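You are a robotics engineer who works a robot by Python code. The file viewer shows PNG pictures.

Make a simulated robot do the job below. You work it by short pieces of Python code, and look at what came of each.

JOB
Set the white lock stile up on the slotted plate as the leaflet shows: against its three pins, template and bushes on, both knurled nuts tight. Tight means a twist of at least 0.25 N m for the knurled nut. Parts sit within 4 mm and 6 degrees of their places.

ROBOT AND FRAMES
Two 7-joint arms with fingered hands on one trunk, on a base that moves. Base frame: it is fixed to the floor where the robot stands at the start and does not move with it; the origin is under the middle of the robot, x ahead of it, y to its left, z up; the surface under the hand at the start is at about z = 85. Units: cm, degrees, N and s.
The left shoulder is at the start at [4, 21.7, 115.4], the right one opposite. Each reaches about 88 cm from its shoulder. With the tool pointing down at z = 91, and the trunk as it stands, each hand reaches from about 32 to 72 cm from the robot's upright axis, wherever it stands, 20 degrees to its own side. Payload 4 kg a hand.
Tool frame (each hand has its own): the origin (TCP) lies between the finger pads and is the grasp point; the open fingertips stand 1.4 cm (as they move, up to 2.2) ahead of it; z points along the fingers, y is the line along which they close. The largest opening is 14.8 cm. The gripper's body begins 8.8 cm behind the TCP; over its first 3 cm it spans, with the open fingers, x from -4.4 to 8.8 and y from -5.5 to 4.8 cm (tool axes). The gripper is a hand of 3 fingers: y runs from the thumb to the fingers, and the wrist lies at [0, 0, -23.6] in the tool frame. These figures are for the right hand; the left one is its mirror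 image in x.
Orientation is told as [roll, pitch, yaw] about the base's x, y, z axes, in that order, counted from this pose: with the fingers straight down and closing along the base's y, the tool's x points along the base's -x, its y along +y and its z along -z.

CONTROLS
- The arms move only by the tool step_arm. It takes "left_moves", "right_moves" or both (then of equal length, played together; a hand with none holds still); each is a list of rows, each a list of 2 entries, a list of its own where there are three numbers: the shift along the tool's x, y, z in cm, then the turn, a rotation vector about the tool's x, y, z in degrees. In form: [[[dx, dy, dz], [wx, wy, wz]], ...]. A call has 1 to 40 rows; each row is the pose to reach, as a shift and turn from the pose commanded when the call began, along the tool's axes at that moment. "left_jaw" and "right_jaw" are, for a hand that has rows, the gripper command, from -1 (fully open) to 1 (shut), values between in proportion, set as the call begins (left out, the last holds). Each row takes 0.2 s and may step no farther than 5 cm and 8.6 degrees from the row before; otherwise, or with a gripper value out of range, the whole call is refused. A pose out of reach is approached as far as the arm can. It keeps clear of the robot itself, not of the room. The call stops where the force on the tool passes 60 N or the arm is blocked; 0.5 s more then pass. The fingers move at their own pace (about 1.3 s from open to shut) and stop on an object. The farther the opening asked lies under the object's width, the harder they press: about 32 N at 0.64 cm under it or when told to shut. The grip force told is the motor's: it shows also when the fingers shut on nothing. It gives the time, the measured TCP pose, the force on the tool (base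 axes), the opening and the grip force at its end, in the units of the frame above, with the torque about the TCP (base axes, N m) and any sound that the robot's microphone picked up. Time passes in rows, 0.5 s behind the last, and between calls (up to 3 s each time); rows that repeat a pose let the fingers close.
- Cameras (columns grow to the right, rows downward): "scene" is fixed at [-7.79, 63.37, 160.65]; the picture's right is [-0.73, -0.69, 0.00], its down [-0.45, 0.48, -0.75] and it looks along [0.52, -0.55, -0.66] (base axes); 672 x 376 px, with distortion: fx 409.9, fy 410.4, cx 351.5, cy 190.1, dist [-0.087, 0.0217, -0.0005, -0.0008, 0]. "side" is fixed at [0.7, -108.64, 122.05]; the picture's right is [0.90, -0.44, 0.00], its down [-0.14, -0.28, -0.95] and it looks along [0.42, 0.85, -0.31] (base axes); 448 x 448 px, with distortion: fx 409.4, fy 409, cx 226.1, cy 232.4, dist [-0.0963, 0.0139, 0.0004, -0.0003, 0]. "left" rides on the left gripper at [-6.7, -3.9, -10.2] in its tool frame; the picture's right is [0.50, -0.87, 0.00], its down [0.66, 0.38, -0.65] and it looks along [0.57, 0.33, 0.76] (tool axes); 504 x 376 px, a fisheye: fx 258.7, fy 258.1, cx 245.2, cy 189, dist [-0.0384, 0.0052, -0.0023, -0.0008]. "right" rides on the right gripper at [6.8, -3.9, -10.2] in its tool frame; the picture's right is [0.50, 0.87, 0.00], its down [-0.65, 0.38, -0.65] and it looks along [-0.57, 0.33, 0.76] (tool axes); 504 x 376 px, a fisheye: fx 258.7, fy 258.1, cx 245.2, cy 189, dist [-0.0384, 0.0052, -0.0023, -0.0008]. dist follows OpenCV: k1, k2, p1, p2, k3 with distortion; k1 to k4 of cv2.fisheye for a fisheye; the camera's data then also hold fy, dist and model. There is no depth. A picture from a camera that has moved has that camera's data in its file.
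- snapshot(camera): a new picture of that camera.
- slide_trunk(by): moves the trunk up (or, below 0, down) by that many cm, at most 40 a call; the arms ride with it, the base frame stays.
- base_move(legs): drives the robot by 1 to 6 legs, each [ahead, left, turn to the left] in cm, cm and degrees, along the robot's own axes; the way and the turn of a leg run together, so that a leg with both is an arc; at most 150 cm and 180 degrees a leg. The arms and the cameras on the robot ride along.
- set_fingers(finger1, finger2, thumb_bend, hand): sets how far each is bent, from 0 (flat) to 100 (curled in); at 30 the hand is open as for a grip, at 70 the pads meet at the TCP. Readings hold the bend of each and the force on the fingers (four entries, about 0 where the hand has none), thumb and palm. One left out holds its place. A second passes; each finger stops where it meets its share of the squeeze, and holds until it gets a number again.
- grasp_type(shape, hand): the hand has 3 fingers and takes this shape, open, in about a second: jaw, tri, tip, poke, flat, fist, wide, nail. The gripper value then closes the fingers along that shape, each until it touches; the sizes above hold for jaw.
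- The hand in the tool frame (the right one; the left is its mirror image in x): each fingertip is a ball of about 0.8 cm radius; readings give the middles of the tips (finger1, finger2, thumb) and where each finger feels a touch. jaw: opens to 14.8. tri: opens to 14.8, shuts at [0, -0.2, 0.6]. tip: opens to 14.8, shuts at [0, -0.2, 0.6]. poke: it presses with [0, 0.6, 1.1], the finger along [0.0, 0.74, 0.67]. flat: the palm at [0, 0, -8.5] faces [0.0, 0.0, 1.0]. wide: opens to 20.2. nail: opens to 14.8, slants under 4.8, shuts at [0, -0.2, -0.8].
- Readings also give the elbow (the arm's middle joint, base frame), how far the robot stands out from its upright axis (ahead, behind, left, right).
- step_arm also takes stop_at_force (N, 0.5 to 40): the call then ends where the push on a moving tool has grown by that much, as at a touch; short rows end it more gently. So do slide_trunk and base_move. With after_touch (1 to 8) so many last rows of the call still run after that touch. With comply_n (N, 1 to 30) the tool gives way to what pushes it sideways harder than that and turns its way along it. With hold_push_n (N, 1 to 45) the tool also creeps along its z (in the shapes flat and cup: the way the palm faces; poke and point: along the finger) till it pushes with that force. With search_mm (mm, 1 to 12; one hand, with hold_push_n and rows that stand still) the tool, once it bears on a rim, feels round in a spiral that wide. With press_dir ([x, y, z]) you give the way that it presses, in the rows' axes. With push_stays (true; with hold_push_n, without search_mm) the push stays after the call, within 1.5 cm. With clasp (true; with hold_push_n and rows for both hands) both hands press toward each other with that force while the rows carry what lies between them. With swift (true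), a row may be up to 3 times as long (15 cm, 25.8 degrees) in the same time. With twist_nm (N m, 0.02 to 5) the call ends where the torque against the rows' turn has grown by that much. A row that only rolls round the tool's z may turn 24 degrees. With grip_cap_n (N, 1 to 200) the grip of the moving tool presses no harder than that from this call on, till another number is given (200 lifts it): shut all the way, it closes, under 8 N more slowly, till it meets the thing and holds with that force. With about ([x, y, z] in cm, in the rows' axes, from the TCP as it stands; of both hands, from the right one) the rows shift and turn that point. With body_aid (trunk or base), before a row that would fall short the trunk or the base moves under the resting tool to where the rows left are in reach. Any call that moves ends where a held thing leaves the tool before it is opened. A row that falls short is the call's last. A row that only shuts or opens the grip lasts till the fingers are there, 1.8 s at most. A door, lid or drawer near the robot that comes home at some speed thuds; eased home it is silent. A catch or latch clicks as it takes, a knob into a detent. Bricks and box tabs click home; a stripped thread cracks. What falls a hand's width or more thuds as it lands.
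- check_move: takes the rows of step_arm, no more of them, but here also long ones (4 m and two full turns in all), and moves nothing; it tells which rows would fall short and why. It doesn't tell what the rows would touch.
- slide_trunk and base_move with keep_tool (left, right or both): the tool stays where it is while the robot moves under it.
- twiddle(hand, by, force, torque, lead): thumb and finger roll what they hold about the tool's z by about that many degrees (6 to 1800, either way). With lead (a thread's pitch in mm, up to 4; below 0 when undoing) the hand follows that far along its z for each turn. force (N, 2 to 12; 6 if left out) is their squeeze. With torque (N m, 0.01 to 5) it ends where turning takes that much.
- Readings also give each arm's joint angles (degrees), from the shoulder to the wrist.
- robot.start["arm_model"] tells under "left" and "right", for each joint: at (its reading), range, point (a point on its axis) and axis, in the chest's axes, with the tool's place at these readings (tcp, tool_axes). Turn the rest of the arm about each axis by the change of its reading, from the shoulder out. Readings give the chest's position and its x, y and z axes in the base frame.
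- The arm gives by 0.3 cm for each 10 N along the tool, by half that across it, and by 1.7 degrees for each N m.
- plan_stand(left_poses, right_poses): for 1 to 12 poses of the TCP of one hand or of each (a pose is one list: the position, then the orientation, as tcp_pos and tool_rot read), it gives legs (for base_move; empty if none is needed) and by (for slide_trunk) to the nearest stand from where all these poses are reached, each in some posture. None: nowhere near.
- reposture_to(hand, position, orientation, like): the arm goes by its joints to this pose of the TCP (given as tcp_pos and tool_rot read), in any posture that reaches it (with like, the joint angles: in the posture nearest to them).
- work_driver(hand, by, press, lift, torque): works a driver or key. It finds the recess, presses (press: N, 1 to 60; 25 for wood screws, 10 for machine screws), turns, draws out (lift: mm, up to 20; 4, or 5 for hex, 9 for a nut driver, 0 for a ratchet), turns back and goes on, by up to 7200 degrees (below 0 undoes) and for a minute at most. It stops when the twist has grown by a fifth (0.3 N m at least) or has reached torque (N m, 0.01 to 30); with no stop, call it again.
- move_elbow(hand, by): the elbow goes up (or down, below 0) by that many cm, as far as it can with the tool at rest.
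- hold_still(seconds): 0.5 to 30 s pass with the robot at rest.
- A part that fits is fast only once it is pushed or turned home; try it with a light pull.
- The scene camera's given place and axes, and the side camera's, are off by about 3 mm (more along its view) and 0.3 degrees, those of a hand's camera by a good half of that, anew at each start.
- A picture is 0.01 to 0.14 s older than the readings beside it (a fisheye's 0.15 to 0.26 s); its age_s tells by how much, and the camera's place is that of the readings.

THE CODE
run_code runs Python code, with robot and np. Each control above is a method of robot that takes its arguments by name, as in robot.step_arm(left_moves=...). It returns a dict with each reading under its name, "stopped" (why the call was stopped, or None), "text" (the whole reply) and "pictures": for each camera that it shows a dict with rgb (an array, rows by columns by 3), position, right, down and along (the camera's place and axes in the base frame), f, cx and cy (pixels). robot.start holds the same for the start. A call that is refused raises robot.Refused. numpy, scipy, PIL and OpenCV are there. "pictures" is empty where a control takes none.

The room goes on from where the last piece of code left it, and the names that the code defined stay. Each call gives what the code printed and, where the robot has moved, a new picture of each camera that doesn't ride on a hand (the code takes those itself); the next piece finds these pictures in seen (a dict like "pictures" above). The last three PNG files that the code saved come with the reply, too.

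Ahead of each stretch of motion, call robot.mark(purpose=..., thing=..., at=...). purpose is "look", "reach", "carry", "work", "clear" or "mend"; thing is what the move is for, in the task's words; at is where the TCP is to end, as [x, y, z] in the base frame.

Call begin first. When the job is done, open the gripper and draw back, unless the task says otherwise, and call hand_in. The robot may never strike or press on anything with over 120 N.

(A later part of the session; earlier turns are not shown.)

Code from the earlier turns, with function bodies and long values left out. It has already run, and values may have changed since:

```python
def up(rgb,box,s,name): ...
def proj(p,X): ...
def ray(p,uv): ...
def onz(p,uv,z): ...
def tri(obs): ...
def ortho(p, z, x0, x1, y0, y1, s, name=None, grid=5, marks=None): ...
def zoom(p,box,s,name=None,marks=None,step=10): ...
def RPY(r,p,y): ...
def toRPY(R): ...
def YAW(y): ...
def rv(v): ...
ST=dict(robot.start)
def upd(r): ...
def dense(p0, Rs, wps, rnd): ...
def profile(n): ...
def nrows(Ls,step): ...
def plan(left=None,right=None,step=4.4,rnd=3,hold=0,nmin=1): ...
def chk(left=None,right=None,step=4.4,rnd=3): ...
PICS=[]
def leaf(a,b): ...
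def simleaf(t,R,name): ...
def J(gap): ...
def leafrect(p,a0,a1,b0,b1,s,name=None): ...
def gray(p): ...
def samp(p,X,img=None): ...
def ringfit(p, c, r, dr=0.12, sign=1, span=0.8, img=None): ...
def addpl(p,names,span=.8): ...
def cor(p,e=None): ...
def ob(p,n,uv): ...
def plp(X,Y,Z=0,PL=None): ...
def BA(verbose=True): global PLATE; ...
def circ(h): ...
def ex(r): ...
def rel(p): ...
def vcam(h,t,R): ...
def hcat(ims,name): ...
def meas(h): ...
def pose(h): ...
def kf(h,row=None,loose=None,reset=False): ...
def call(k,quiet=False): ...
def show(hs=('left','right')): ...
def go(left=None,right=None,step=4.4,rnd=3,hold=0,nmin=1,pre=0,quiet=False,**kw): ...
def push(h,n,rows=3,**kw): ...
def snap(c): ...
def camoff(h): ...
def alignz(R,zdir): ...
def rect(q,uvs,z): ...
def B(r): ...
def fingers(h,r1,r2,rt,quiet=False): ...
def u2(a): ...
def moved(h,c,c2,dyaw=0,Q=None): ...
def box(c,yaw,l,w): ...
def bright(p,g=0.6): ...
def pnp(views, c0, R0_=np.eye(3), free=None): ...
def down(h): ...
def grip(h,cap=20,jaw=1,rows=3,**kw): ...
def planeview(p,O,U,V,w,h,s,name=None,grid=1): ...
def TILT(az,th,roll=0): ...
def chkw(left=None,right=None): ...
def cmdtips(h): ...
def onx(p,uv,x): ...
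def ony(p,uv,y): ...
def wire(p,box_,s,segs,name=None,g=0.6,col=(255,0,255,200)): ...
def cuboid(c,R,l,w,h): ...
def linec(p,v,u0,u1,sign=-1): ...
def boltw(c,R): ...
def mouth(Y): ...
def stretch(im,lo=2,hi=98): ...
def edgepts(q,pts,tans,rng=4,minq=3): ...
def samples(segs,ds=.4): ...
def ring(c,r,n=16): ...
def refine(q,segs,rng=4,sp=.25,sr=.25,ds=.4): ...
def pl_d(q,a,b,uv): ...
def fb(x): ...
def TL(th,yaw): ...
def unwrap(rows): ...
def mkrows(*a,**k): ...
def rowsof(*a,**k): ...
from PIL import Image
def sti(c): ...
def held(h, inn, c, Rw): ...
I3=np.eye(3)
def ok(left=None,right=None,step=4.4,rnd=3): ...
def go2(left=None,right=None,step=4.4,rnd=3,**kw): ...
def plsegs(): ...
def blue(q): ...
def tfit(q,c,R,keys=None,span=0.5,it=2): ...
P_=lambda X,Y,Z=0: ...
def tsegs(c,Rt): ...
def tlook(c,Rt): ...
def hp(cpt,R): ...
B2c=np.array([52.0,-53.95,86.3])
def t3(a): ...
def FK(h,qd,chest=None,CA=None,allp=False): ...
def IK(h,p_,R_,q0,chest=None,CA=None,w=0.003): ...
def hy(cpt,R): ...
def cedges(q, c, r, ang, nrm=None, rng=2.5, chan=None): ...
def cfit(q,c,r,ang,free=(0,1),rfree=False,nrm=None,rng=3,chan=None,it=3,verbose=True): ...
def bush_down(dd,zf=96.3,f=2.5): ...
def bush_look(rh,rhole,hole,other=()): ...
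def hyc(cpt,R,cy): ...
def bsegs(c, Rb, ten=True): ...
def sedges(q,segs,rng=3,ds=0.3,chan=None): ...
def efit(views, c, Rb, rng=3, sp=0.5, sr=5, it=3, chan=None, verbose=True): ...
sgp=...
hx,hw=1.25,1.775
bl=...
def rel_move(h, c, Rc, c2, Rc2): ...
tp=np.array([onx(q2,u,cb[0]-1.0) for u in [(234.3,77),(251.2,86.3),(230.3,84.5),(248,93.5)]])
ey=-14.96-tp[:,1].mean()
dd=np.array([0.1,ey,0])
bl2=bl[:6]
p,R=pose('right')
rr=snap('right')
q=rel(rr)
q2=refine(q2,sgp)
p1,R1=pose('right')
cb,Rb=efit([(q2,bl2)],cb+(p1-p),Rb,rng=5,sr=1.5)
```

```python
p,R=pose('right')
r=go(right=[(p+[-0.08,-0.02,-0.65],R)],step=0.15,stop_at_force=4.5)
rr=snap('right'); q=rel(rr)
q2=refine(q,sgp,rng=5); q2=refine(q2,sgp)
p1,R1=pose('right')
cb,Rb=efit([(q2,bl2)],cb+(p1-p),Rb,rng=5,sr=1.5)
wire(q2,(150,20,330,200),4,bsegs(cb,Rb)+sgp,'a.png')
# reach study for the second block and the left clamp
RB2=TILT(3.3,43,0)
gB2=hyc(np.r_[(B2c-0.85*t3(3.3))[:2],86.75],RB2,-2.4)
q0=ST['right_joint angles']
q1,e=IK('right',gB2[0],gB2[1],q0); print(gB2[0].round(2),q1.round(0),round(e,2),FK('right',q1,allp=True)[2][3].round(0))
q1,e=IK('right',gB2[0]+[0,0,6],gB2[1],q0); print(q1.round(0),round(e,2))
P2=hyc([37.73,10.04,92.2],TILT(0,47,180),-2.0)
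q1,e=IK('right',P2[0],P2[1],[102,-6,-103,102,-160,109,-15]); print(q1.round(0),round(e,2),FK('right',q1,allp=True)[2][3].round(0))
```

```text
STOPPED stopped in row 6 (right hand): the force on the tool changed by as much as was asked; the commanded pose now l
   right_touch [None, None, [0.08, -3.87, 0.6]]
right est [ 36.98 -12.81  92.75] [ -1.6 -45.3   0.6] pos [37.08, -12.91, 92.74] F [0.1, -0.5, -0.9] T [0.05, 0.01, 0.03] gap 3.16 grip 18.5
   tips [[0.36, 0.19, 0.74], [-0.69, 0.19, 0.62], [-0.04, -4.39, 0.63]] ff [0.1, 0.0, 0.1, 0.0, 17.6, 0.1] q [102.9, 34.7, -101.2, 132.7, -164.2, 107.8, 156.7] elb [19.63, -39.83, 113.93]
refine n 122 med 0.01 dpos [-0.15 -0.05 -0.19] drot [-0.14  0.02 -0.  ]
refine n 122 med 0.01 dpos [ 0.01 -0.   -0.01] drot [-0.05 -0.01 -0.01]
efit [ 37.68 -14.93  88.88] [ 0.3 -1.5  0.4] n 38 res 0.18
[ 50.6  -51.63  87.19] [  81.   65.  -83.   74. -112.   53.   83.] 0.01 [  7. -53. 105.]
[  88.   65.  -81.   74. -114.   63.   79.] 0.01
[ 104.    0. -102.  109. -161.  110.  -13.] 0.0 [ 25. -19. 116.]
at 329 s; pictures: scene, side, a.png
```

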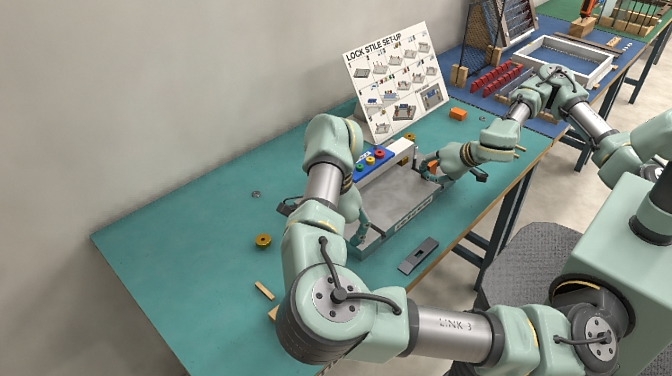

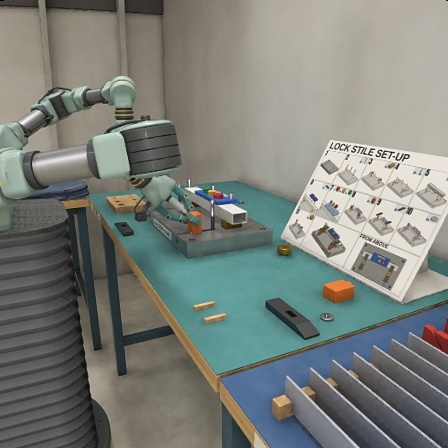

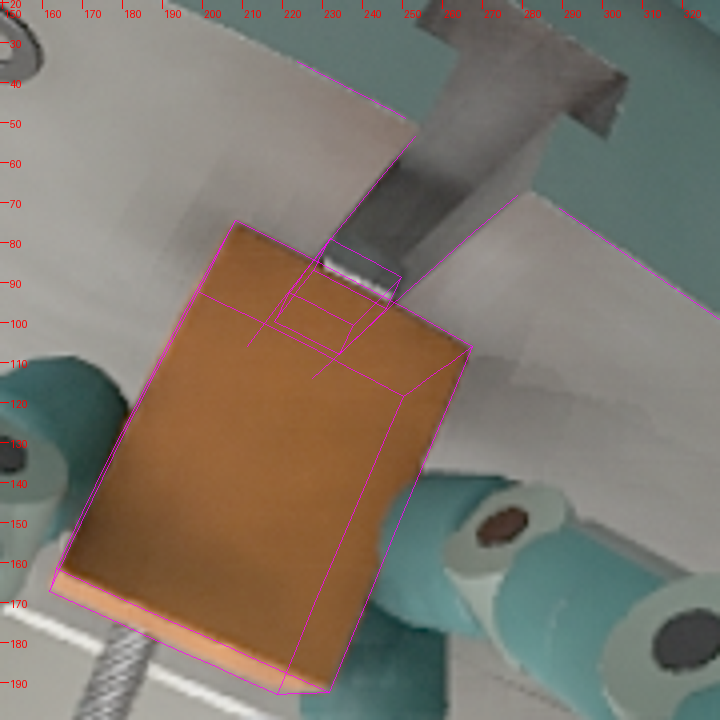

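```python
robot.mark(purpose='clear',thing='orange heel block',at=[37,-13,99.5])
fingers('right',1.4,1.4,5.8)
p,R=pose('right')
robot.mark(purpose='reach',thing='second orange heel block',at=[float(x) for x in gB2[0]])
Rp=[(p+[0,0,7.5],R),([42,-32,100.5],TILT(2,44,0)),([49,-50,97],RB2),(gB2[0]+[-0.5,0,4.5],RB2)]
r=go2(right=Rp,step=3.8,rnd=2)
rr=snap('right'); Image.fromarray(rr['rgb']).resize((1008,752),Image.LANCZOS).save('r.png')
d=snap('side'); wire(cor(d),(175,185,235,240),12,bsegs(np.array([37.73,-14.96,88.85]),I3,False),'b.png')
```

```text
left_mean force [-0.26, 0.02, 0.11]
   right_mean force [-0.13, 0.7, -0.35]
right est [ 36.98 -12.81  92.75] [ -1.6 -45.3   0.6] pos [37.12, -12.95, 92.71] F [-0.7, -0.2, 0.2] T [0.0, 0.01, -0.01] gap 5.25 grip 0.0
   tips [[1.27, 0.76, 0.6], [-1.3, 0.78, 0.65], [-0.03, -5.89, 0.6]] ff [0.1, 0.0, 0.1, 0.1, 0.0, 0.0] q [102.8, 34.7, -101.2, 132.6, -164.3, 107.8, 156.7] elb [19.75, -39.68, 114.1]
right est [ 50.23 -51.59  91.61] [ -0.1 -42.9   3.5] pos [50.28, -51.57, 91.59] F [-0.2, -0.2, 0.3] T [0.0, -0.03, 0.02] gap 5.23 grip 0.1
   tips [[1.27, 0.76, 0.6], [-1.39, 0.74, 0.6], [0.01, -5.86, 0.6]] ff [0.1, 0.0, 0.0, 0.1, 0.0, 0.0] q [91.7, 66.7, -88.9, 76.2, -111.2, 58.4, 82.3] elb [5.98, -54.01, 107.79]
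at 335 s; pictures: scene, side, r.png, b.png
```

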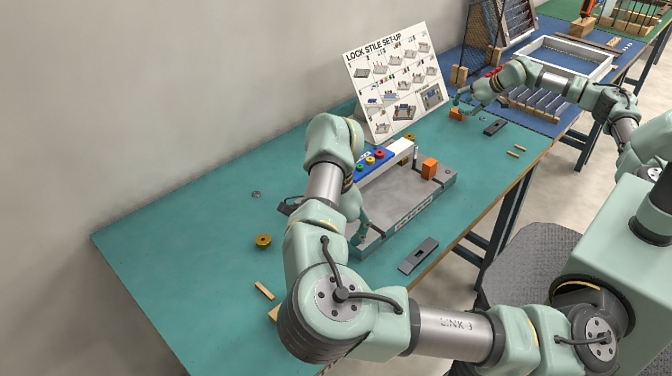

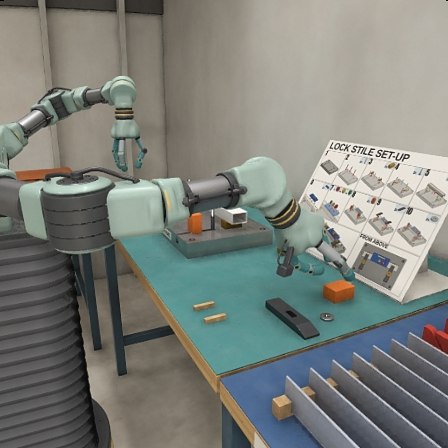

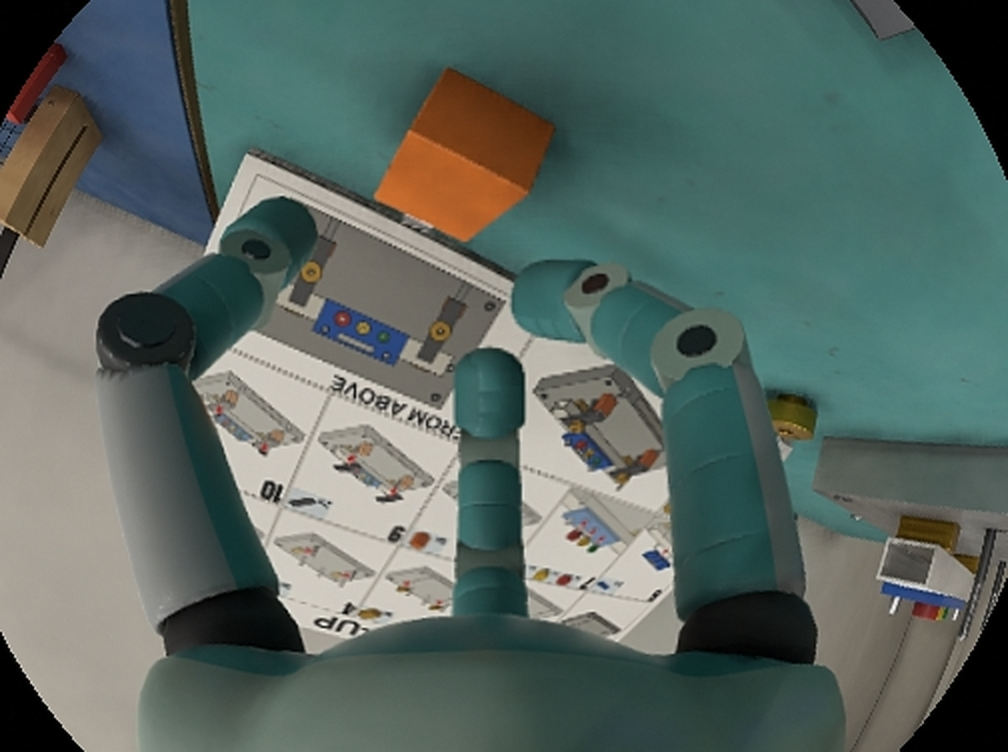

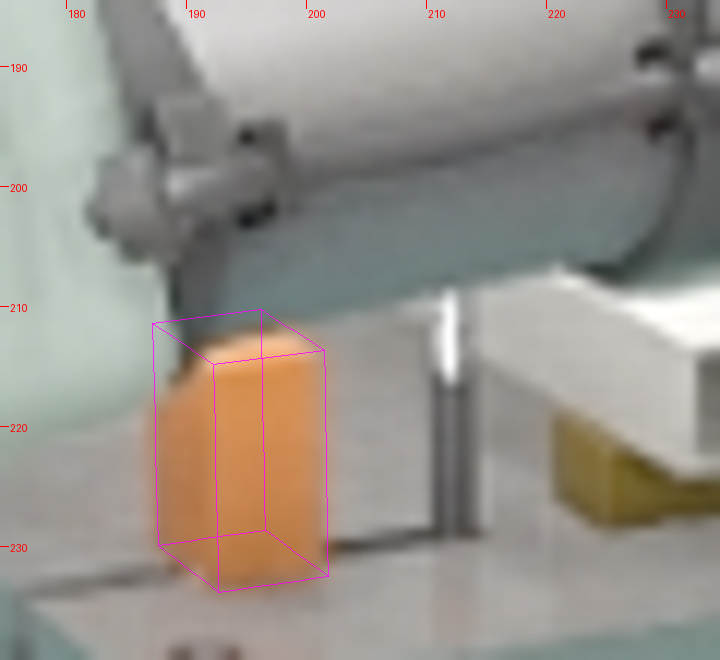

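```python
q=rel(rr)
uv=[(224.5,34),(277.7,63),(264,96),(206.5,66)]
zoom(q,(180,25,290,130),8,'a.png')
print(rect(q,[(206.5,66),(264,96),(233.5,121),(187.5,99.5)],87.45))
print([onz(q,u,84.95).round(2) for u in uv[:2]])
ims=[zoom(PICS[23],(120,10,350,190),5)]
ims[0].save('b.png')
zoom(q,(125,95,345,250),5,'c.png')
```

```text
z 87.45 ctr [ 52.31 -53.88  87.45] len [3.46, 5.0, 3.6, 5.11] ang [92.7, 3.5, -85.5, -178.1]
[[ 49.87032652 -55.72837357  87.45      ]
 [ 49.70694638 -52.27293348  87.45      ]
 [ 54.69691001 -51.97090548  87.45      ]
 [ 54.97779507 -55.5621947   87.45      ]]
[array([ 49.84, -55.77,  84.95]), array([ 49.66, -52.27,  84.95])]
at 335 s; pictures: a.png, b.png, c.png
```

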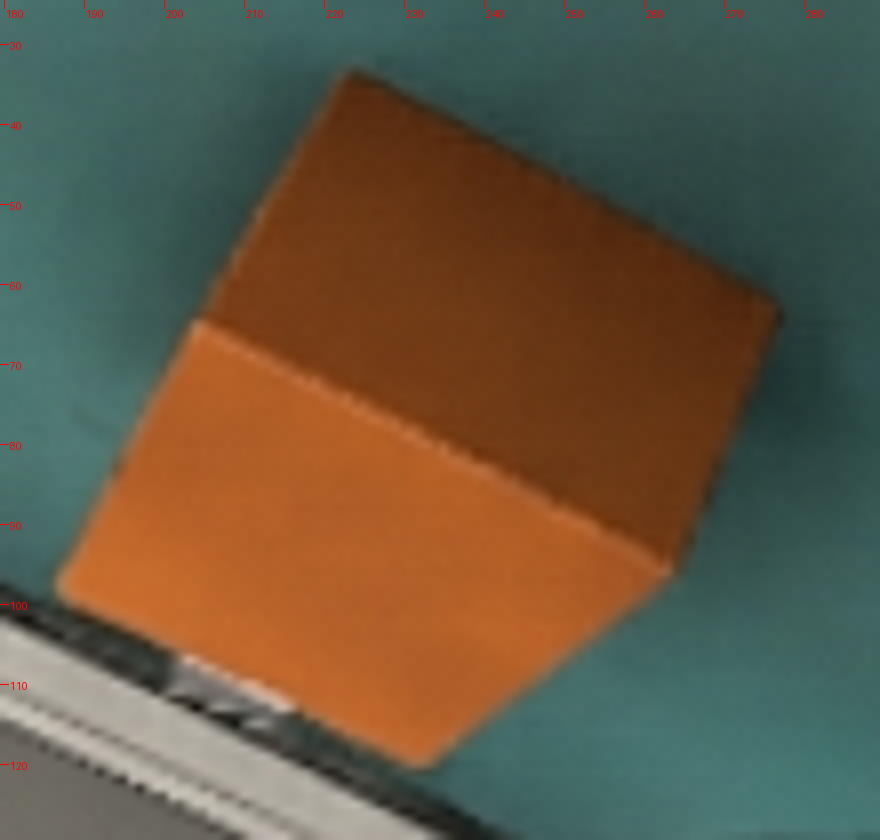

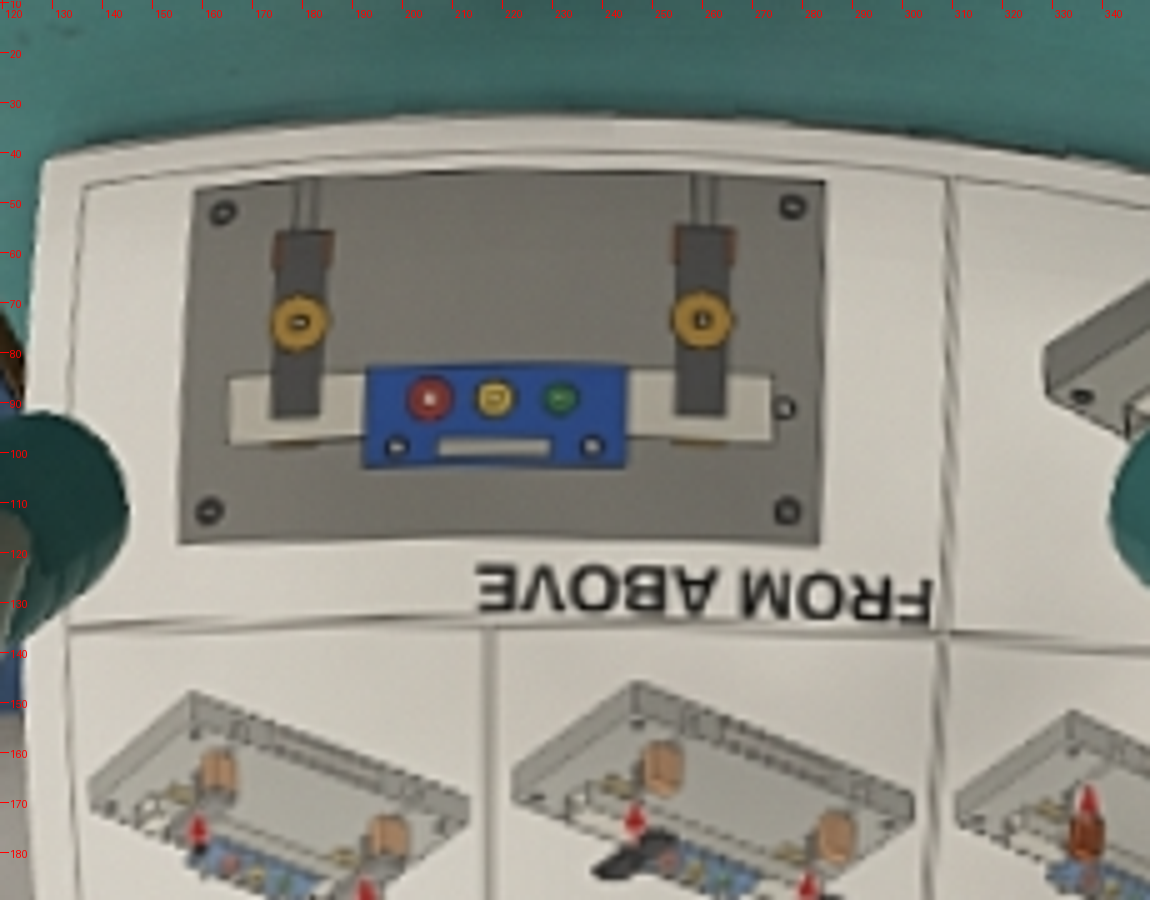

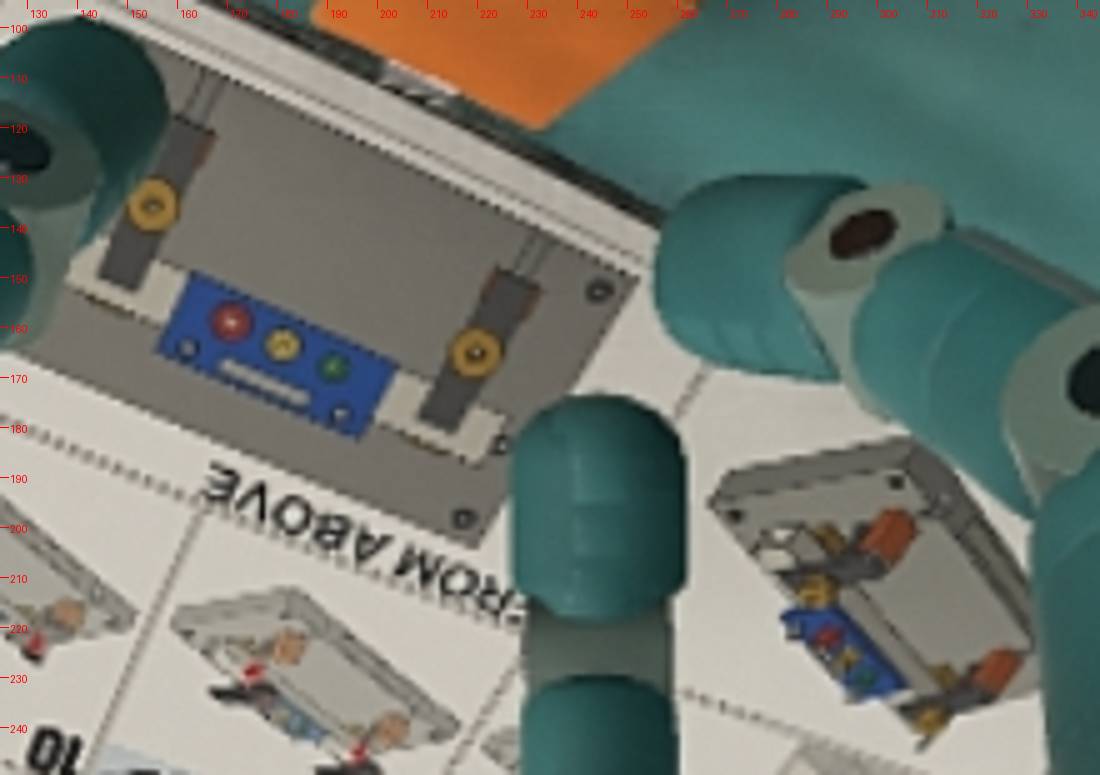

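```python
B2c=np.array([52.28,-53.9,86.2]); RB2=TILT(3.2,43,0)
gB2=hyc(np.r_[(B2c-0.85*t3(3.2))[:2],86.85],RB2,-2.5)
r=go2(right=[(gB2[0]+[0,0,1.3],RB2)],step=1.3)
r=go(right=[gB2],step=0.45,stop_at_force=3)
rr=snap('right'); q=rel(rr); p,R=pose('right')
a=zoom(q,(130,40,310,220),4)
pc=p+0.25*t3(-86.8)+[0,0,-0.2]
if not r['stopped']:
    r=go(right=[(pc,R)],right_jaw=1,grip_cap_n=18,step=0.15,hold=6)
rr=snap('right'); b=zoom(rr,(130,40,310,220),4); hcat([a,b],'a.png')
```

```text
right est [ 50.81 -51.48  88.63] [  0.2 -43.1   3. ] pos [50.72, -51.48, 88.68] F [1.0, 0.2, -0.5] T [0.04, -0.02, 0.0] gap 5.23 grip 0.0
   tips [[1.27, 0.76, 0.6], [-1.39, 0.74, 0.6], [0.01, -5.86, 0.6]] ff [0.1, 0.1, 0.0, 0.0, 0.0, 0.0] q [87.6, 66.2, -89.3, 75.4, -110.3, 52.9, 84.9] elb [6.21, -53.92, 107.03]
   right_touch [[2.13, 0.55, 1.14], None, None]
right est [ 50.88 -51.49  87.26] [  0.1 -43.    3.1] pos [50.88, -51.52, 87.21] F [0.4, 0.0, 0.1] T [0.03, 0.02, 0.0] gap 5.2 grip 0.1
   tips [[1.27, 0.65, 0.56], [-1.39, 0.74, 0.6], [0.01, -5.86, 0.6]] ff [0.5, 0.1, 0.0, 0.0, 0.0, 0.1] q [85.7, 65.8, -89.0, 74.7, -110.0, 50.9, 85.2] elb [6.58, -53.77, 106.59]
   left_mean force [-0.14, 0.07, 0.04]
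   right_mean force [0.26, -0.74, -0.14]
   right_touch [None, None, [0.0, -3.96, 0.56]]
right est [ 50.93 -51.76  87.03] [  0.2 -43.    3. ] pos [51.03, -51.8, 86.93] F [-1.4, -1.0, -0.4] T [0.03, -0.03, -0.02] gap 3.55 grip 17.3
   tips [[0.49, 0.14, 0.48], [-0.5, 0.08, 0.51], [0.03, -4.51, 0.59]] ff [0.1, 0.0, 0.0, 0.1, 15.8, 0.0] q [85.4, 65.6, -89.0, 74.0, -109.4, 50.6, 84.5] elb [6.62, -53.86, 106.32]
at 339 s; pictures: scene, side, a.png
```

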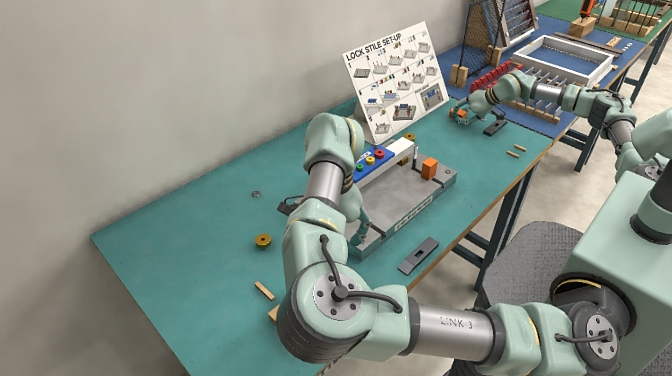

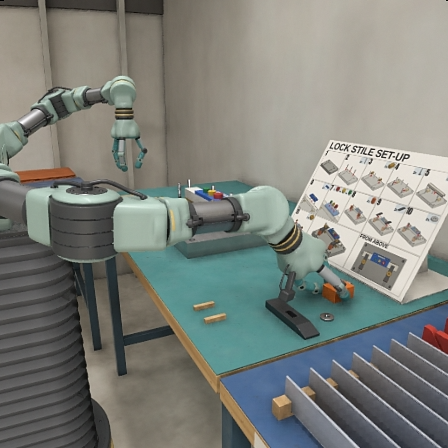

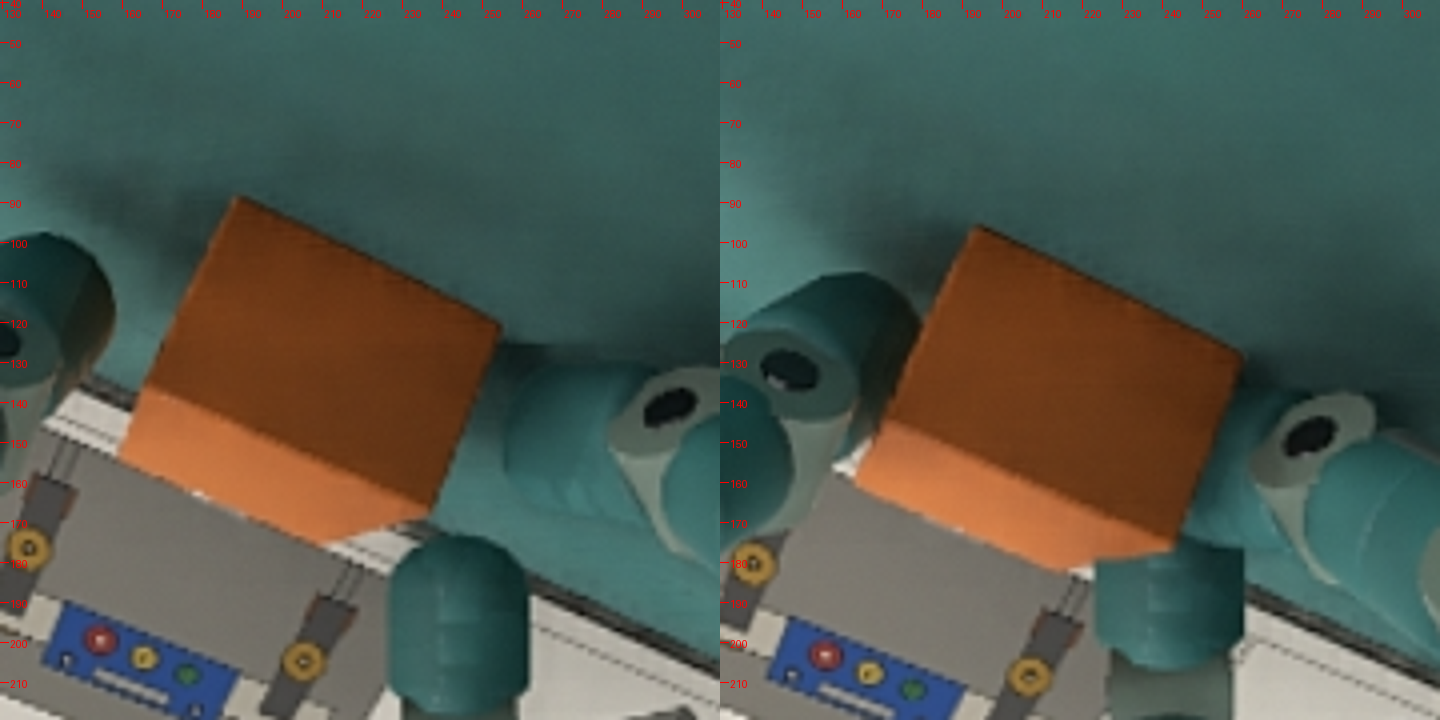

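```python
q=rel(rr); p,R=pose('right')
tt=t3(3.2); Zb=-tt; Xb=np.array([0,0,-1.]); Rb=np.c_[Xb,np.cross(Zb,Xb),Zb]
cb0=np.r_[(B2c+2.5*tt)[:2],86.2]
bt_=[((-hx,-hw+.1,5),(-hx,hw-.1,5)),((hx,-hw+.1,5),(hx,hw-.1,5)),((-hx+.1,-hw,5),(hx-.1,-hw,5)),((-hx+.1,hw,5),(hx-.1,hw,5)),((-hx,-hw+.1,0),(-hx,-0.8,0)),((-hx,0.8,0),(-hx,hw-.1,0)),((-hx,-hw,0.1),(-hx,-hw,4.9)),((-hx,hw,0.1),(-hx,hw,4.9))]
org=lambda q: q['rgb'][...,0].astype(float)*1.5-q['rgb'][...,2]
cb,Rb=efit([(q,bt_)],cb0+[0,0.1,0],Rb,rng=6,sr=1.5)
cb,Rb=efit([(q,bt_)],cb,Rb,rng=3,sr=1.5)
wire(q,(140,80,290,200),6,bsegs(cb,Rb),'a.png')
B_in=(R.T@(cb-p),R.T@Rb); print(B_in[0].round(2),B_in[1].round(2))
P=held('right',B_in,[37.73,10.04,88.85],I3); print(P[0].round(2),P[1].round(2))
Rp=[(p+[0,0,5],R),([48.5,-46,99],TILT(3,43,15)),([44,-28,104],TILT(2,45,70)),([39,-8,104],TILT(1,46,130)),(P[0]+[0,-1,8],P[1]),(P[0]+[0,0,2.2],P[1])]
print(ok(right=Rp,step=3.6,rnd=2),ok(right=Rp+[P],step=3.6,rnd=2),len(plan(right=Rp,step=3.6,rnd=2)['right_moves']))
```

```text
efit [ 54.59 -53.82  86.35] [ 126.3    2.7 -125.4] n 71 res 0.28
efit [ 54.59 -53.81  86.35] [ 126.3    2.7 -125.3] n 70 res 0.3
[-2.13 -2.26  2.9 ] [[ 0.68  0.    0.74]
 [-0.01 -1.    0.01]
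 [ 0.74 -0.01 -0.68]]
[37.02  7.82 92.41] [[ 0.68 -0.01  0.74]
 [ 0.   -1.   -0.01]
 [ 0.74  0.01 -0.68]]
True True 34
at 339 s; pictures: scene, side, a.png
```

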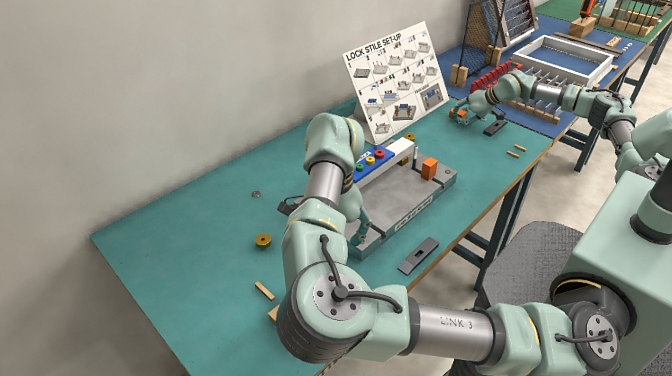

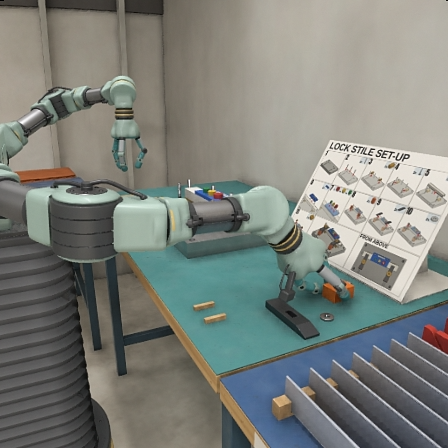

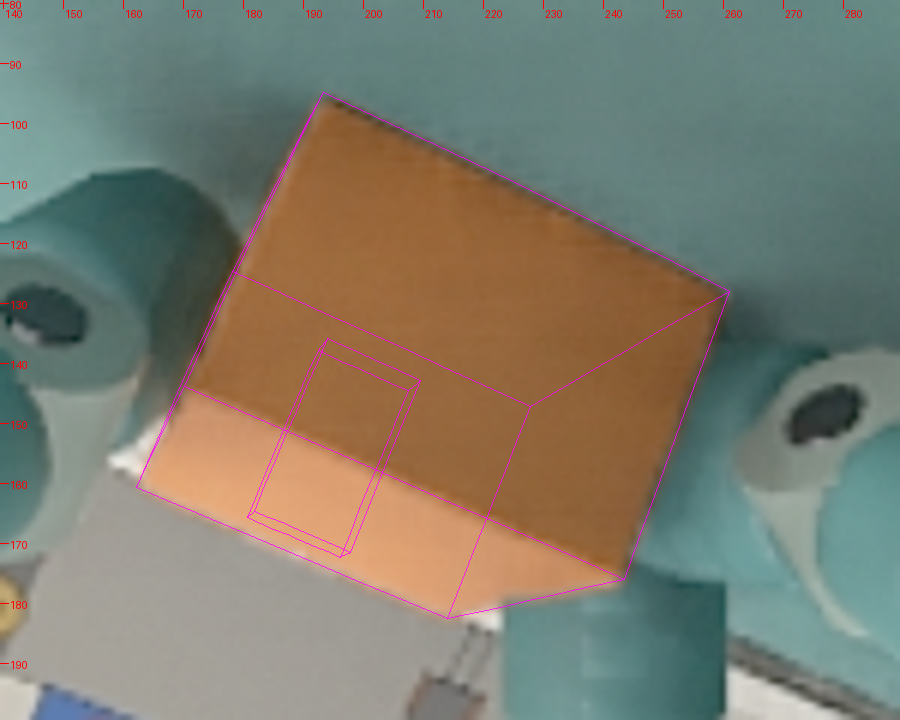

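```python
robot.mark(purpose='carry',thing='second orange heel block',at=[float(x) for x in P[0]])
Rp[-1]=(P[0]+[0,0,1.6],P[1])
r=go2(right=Rp,step=3.6,rnd=2)
rr=snap('right'); q=rel(rr); p,R=pose('right')
wire(q,(0,0,504,376),2.2,bsegs(p+R@B_in[0],R@B_in[1])+plsegs()+[(P_(-12,11.9),P_(-1.4,11.9)),(P_(-12,13.1),P_(-1.4,13.1))],'a.png')
```

```text
right_touch [None, None, [-0.05, -3.92, 0.53]]
right est [37.17  7.82 93.67] [   0.6   47.5 -179.7] pos [37.17, 7.82, 93.66] F [0.1, -0.1, -2.4] T [-0.06, 0.03, 0.0] gap 3.41 grip 17.7
   tips [[0.47, 0.09, 0.52], [-0.45, 0.16, 0.66], [0.0, -4.43, 0.62]] ff [0.0, 0.0, 0.0, 0.2, 15.7, 0.1] q [122.9, -6.2, -118.7, 110.2, -138.7, 84.7, 9.7] elb [19.71, -15.08, 125.96]
at 347 s; pictures: scene, side, a.png
```

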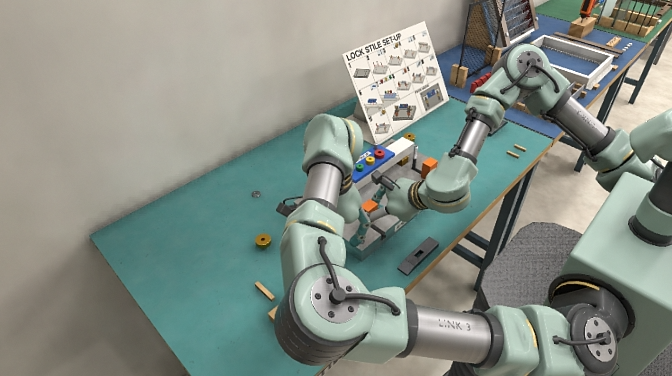

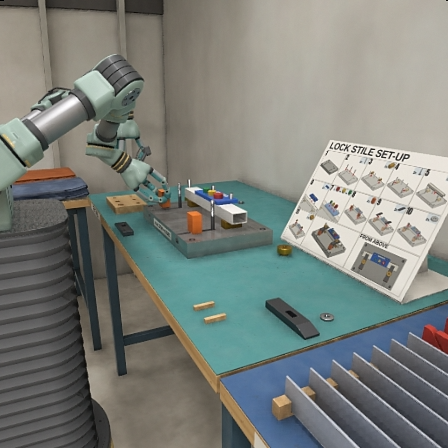

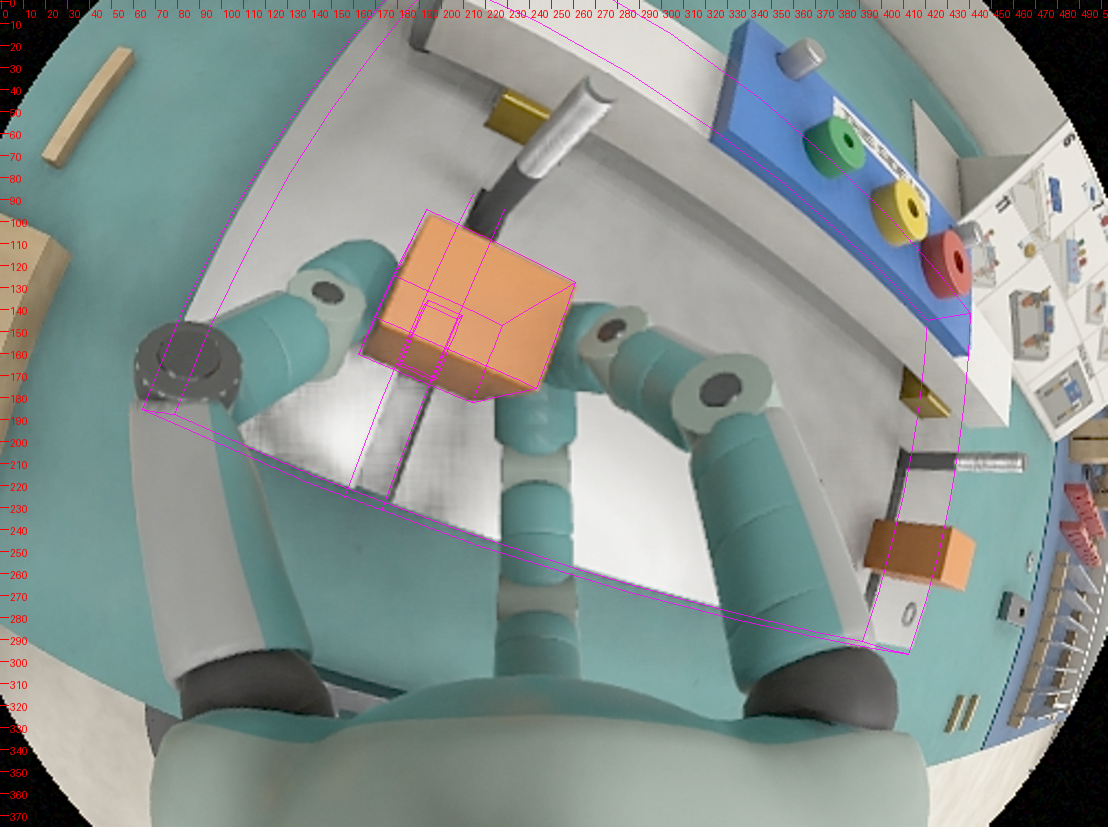

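```python
sgl=[(P_(-12,8.5),P_(-12,11.7)),(P_(-12,13.3),P_(-12,16.3)),(P_(-12,-4),P_(-12,5)),(P_(-11.8,11.9),P_(-9,11.9)),(P_(-11.8,13.1),P_(-9,13.1)),(P_(-8,20),P_(3,20))]
q2=refine(q,sgl,rng=3); q2=refine(q2,sgl,rng=2)
dq=q2['position']-q['position']
cb,Rb=efit([(q2,bt_)],p+R@B_in[0]+dq,R@B_in[1],rng=4,sr=2)
wire(q2,(145,80,275,235),6.5,bsegs(cb,Rb)+sgl,'a.png')
```

```text
refine n 41 med 0.16 dpos [-0.09  0.17 -0.05] drot [-0.02 -0.06  0.05]
refine n 42 med 0.06 dpos [-0.04 -0.01 -0.  ] drot [-0.   -0.03 -0.03]
efit [37.79 10.16 90.08] [ 0.  -1.3  0.4] n 70 res 0.2
at 347 s; pictures: a.png
```

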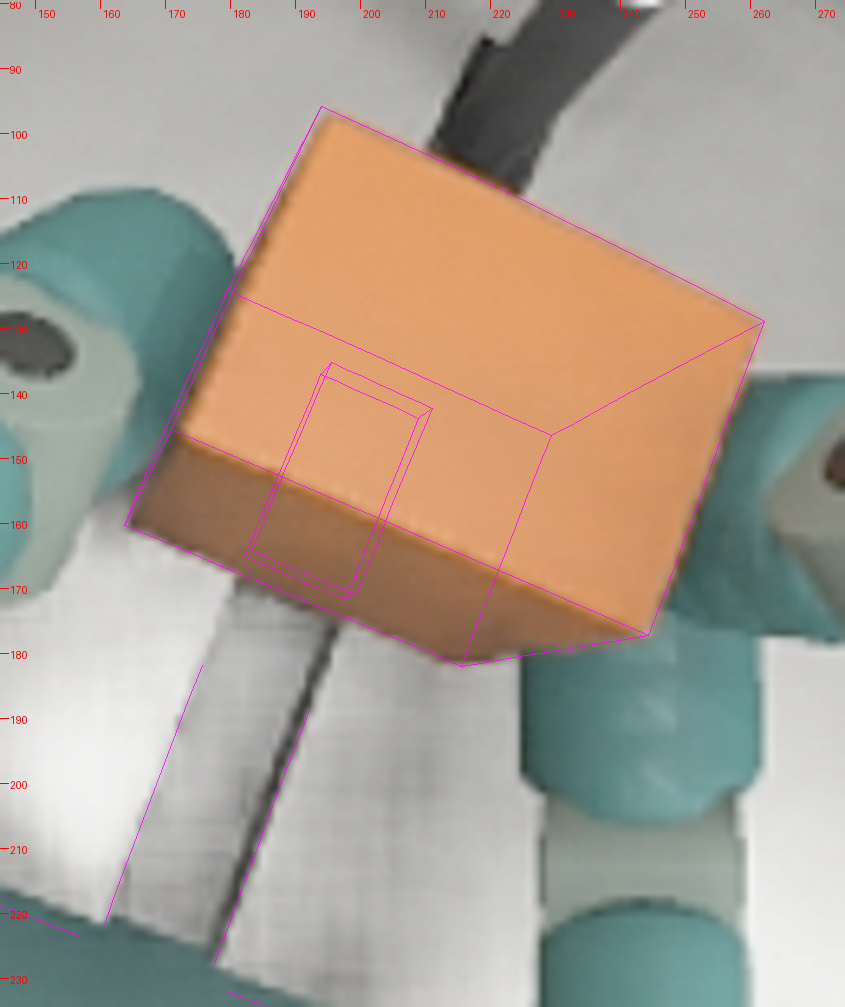

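```python
q2=refine(q,sgl,rng=7); q2=refine(q2,sgl,rng=5); q2=refine(q2,sgl,rng=2)
dq=q2['position']-q['position']; print(dq)
cb,Rb=efit([(q2,bt_)],p+R@B_in[0]+dq,R@B_in[1],rng=4,sr=2)
sg=bsegs(cb,Rb)+sgl+[(P_(-4,11.9),P_(-1.4,11.9)),(P_(-4,13.1),P_(-1.4,13.1)),(P_(-1.4,11.9),P_(-1.4,13.1))]+cuboid(np.array([48.13,-2.46,90.85]),np.eye(3),4.4,34,3)
wire(q2,(80,0,340,280),4,sg,'a.png')
```

```text
refine n 70 med 0.01 dpos [-0.32  0.16 -0.05] drot [-0.05 -0.08  0.  ]
refine n 70 med 0.01 dpos [ 0.   -0.01  0.  ] drot [-0.01 -0.03 -0.  ]
refine n 70 med 0.01 dpos [ 0.   -0.01 -0.  ] drot [-0.   -0.03  0.  ]
[-0.31388317  0.14763588 -0.04794083]
efit [37.59 10.17 90.08] [ 0.1 -1.2  0.4] n 72 res 0.21
at 347 s; pictures: a.png
```

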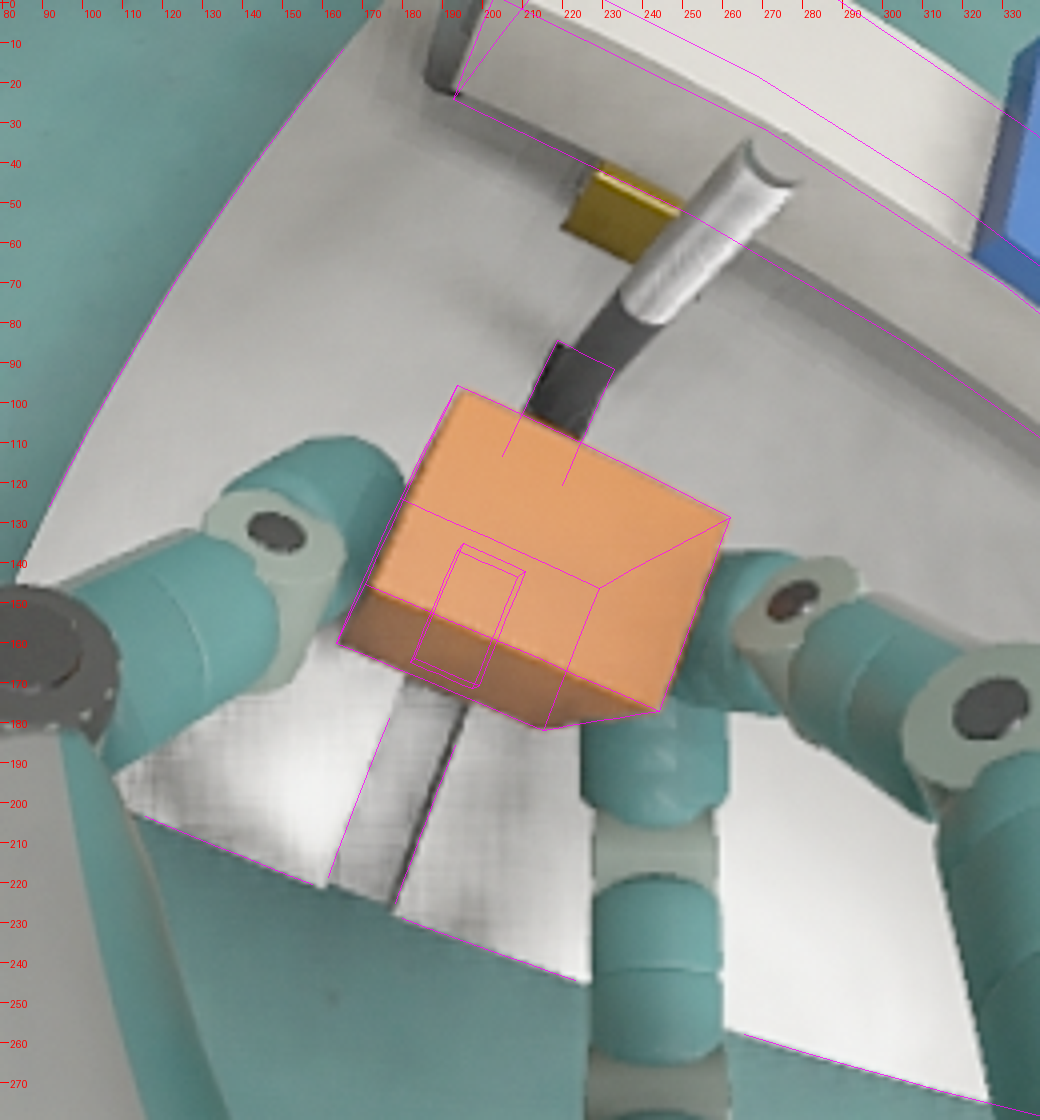

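```python
p,R=pose('right'); dd=np.array([0.1,-0.115,0])
r=go(right=[(p+dd+[0,0,-0.3],R),(p+dd+[0,0,-1.6],R)],step=0.18,rnd=0.04,stop_at_force=4.5)
def blook():
    rr=snap('right'); q=rel(rr); p,R=pose('right')
    q2=refine(q,sgl,rng=8); q2=refine(q2,sgl,rng=4); q2=refine(q2,sgl,rng=2)
    dq=q2['position']-q['position']
    cb,Rb=efit([(q2,bt_)],p+R@B_in[0]+dq,R@B_in[1],rng=4,sr=2)
    wire(q2,(130,70,290,250),5.5,bsegs(cb,Rb)+sgl,'a.png'); return q2,cb,Rb
q2,cb,Rb=blook()
```

```text
STOPPED stopped in row 8 (right hand): the force on the tool changed by as much as was asked; the commanded pose now l
   right_touch [None, None, [0.06, -4.08, 0.61]]
right est [37.15  7.82 93.1 ] [   0.7   47.4 -179.7] pos [37.11, 7.86, 93.09] F [0.8, 0.0, -0.5] T [0.01, 0.04, 0.04] gap 3.46 grip 18.3
   tips [[0.47, 0.09, 0.52], [-0.4, 0.2, 0.54], [-0.02, -4.51, 0.58]] ff [0.1, 0.0, 0.0, 0.0, 16.6, 0.1] q [122.4, -6.4, -119.1, 110.1, -139.1, 84.7, 10.0] elb [20.04, -14.92, 125.53]
refine n 70 med 0.04 dpos [-0.27  0.02  0.02] drot [-0.03 -0.06  0.02]
refine n 70 med 0.02 dpos [ 0.   -0.01  0.  ] drot [ 0.01 -0.02  0.01]
refine n 70 med 0.05 dpos [-0.   -0.01 -0.  ] drot [ 0.01 -0.02  0.01]
efit [37.62 10.03 89.59] [-0.2 -0.4  0.6] n 72 res 0.24
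at 349 s; pictures: scene, side, a.png
```

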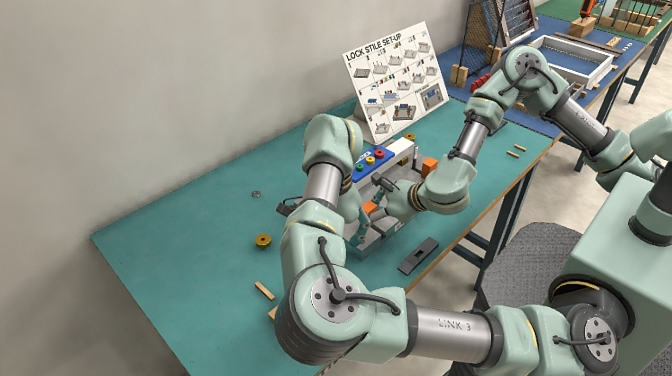

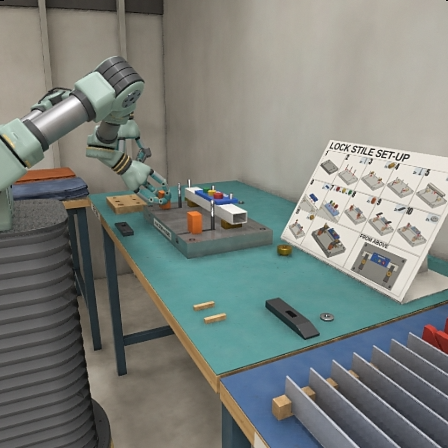

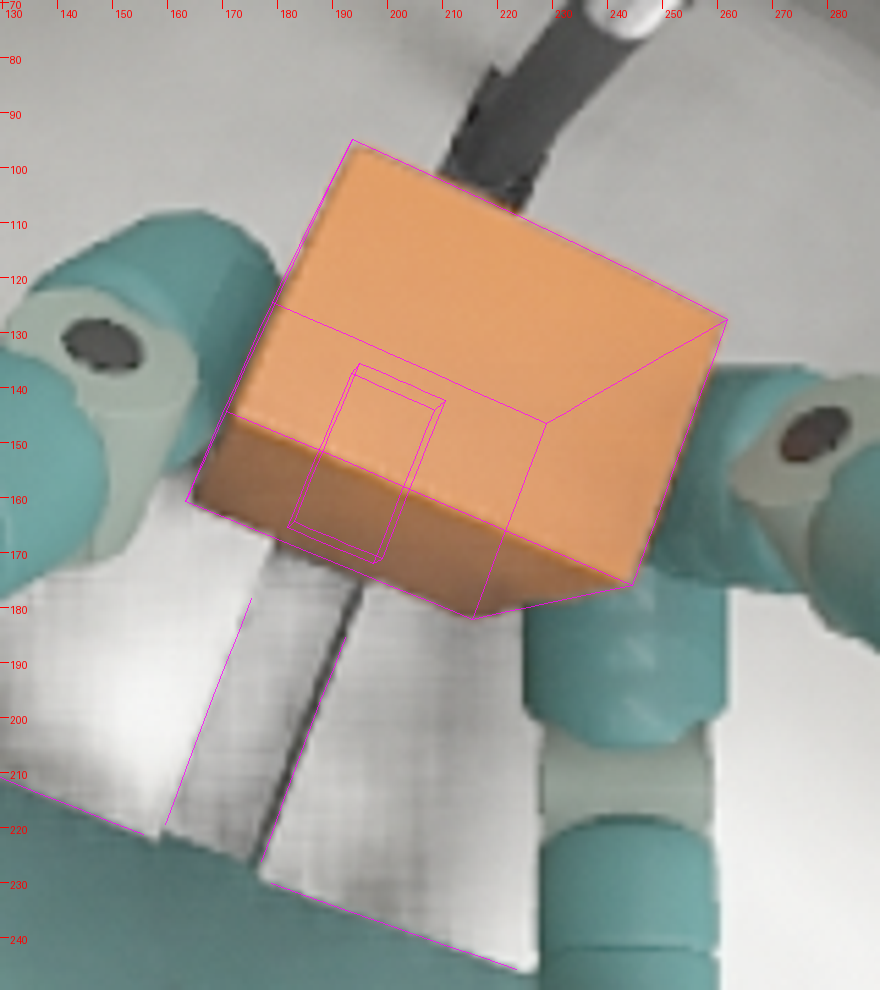

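```python
p,R=pose('right')
r=go(right=[(p+[0.08,0.1,0],R)],step=0.05,hold=6,hold_push_n=2.5,press_dir=down('right'))
q2,cb,Rb=blook()
```

```text
left_mean force [-0.03, 0.16, 0.08]
   right_mean force [0.13, -0.18, -3.64]
   right_touch [None, None, [-0.01, -4.03, 0.58]]
right est [37.17  7.94 92.75] [   0.8   47.4 -179.6] pos [37.05, 7.98, 92.75] F [0.3, -0.8, -3.8] T [-0.07, 0.04, 0.01] gap 3.41 grip 17.9
   tips [[0.47, 0.09, 0.52], [-0.4, 0.2, 0.54], [0.02, -4.46, 0.66]] ff [0.0, 0.0, 0.1, 0.1, 16.0, 0.1] q [121.8, -6.8, -119.5, 109.7, -139.5, 84.6, 10.2] elb [20.15, -14.61, 125.24]
refine n 69 med 0.01 dpos [-0.11 -0.   -0.1 ] drot [-0.06 -0.02  0.06]
refine n 68 med 0.01 dpos [-0.   -0.01 -0.  ] drot [ 0.01 -0.02  0.01]
refine n 68 med 0.01 dpos [-0.   -0.01 -0.  ] drot [ 0.01 -0.02  0.01]
efit [37.8  10.12 89.1 ] [-0.1 -0.8  0.7] n 72 res 0.23
at 352 s; pictures: scene, side, a.png
```

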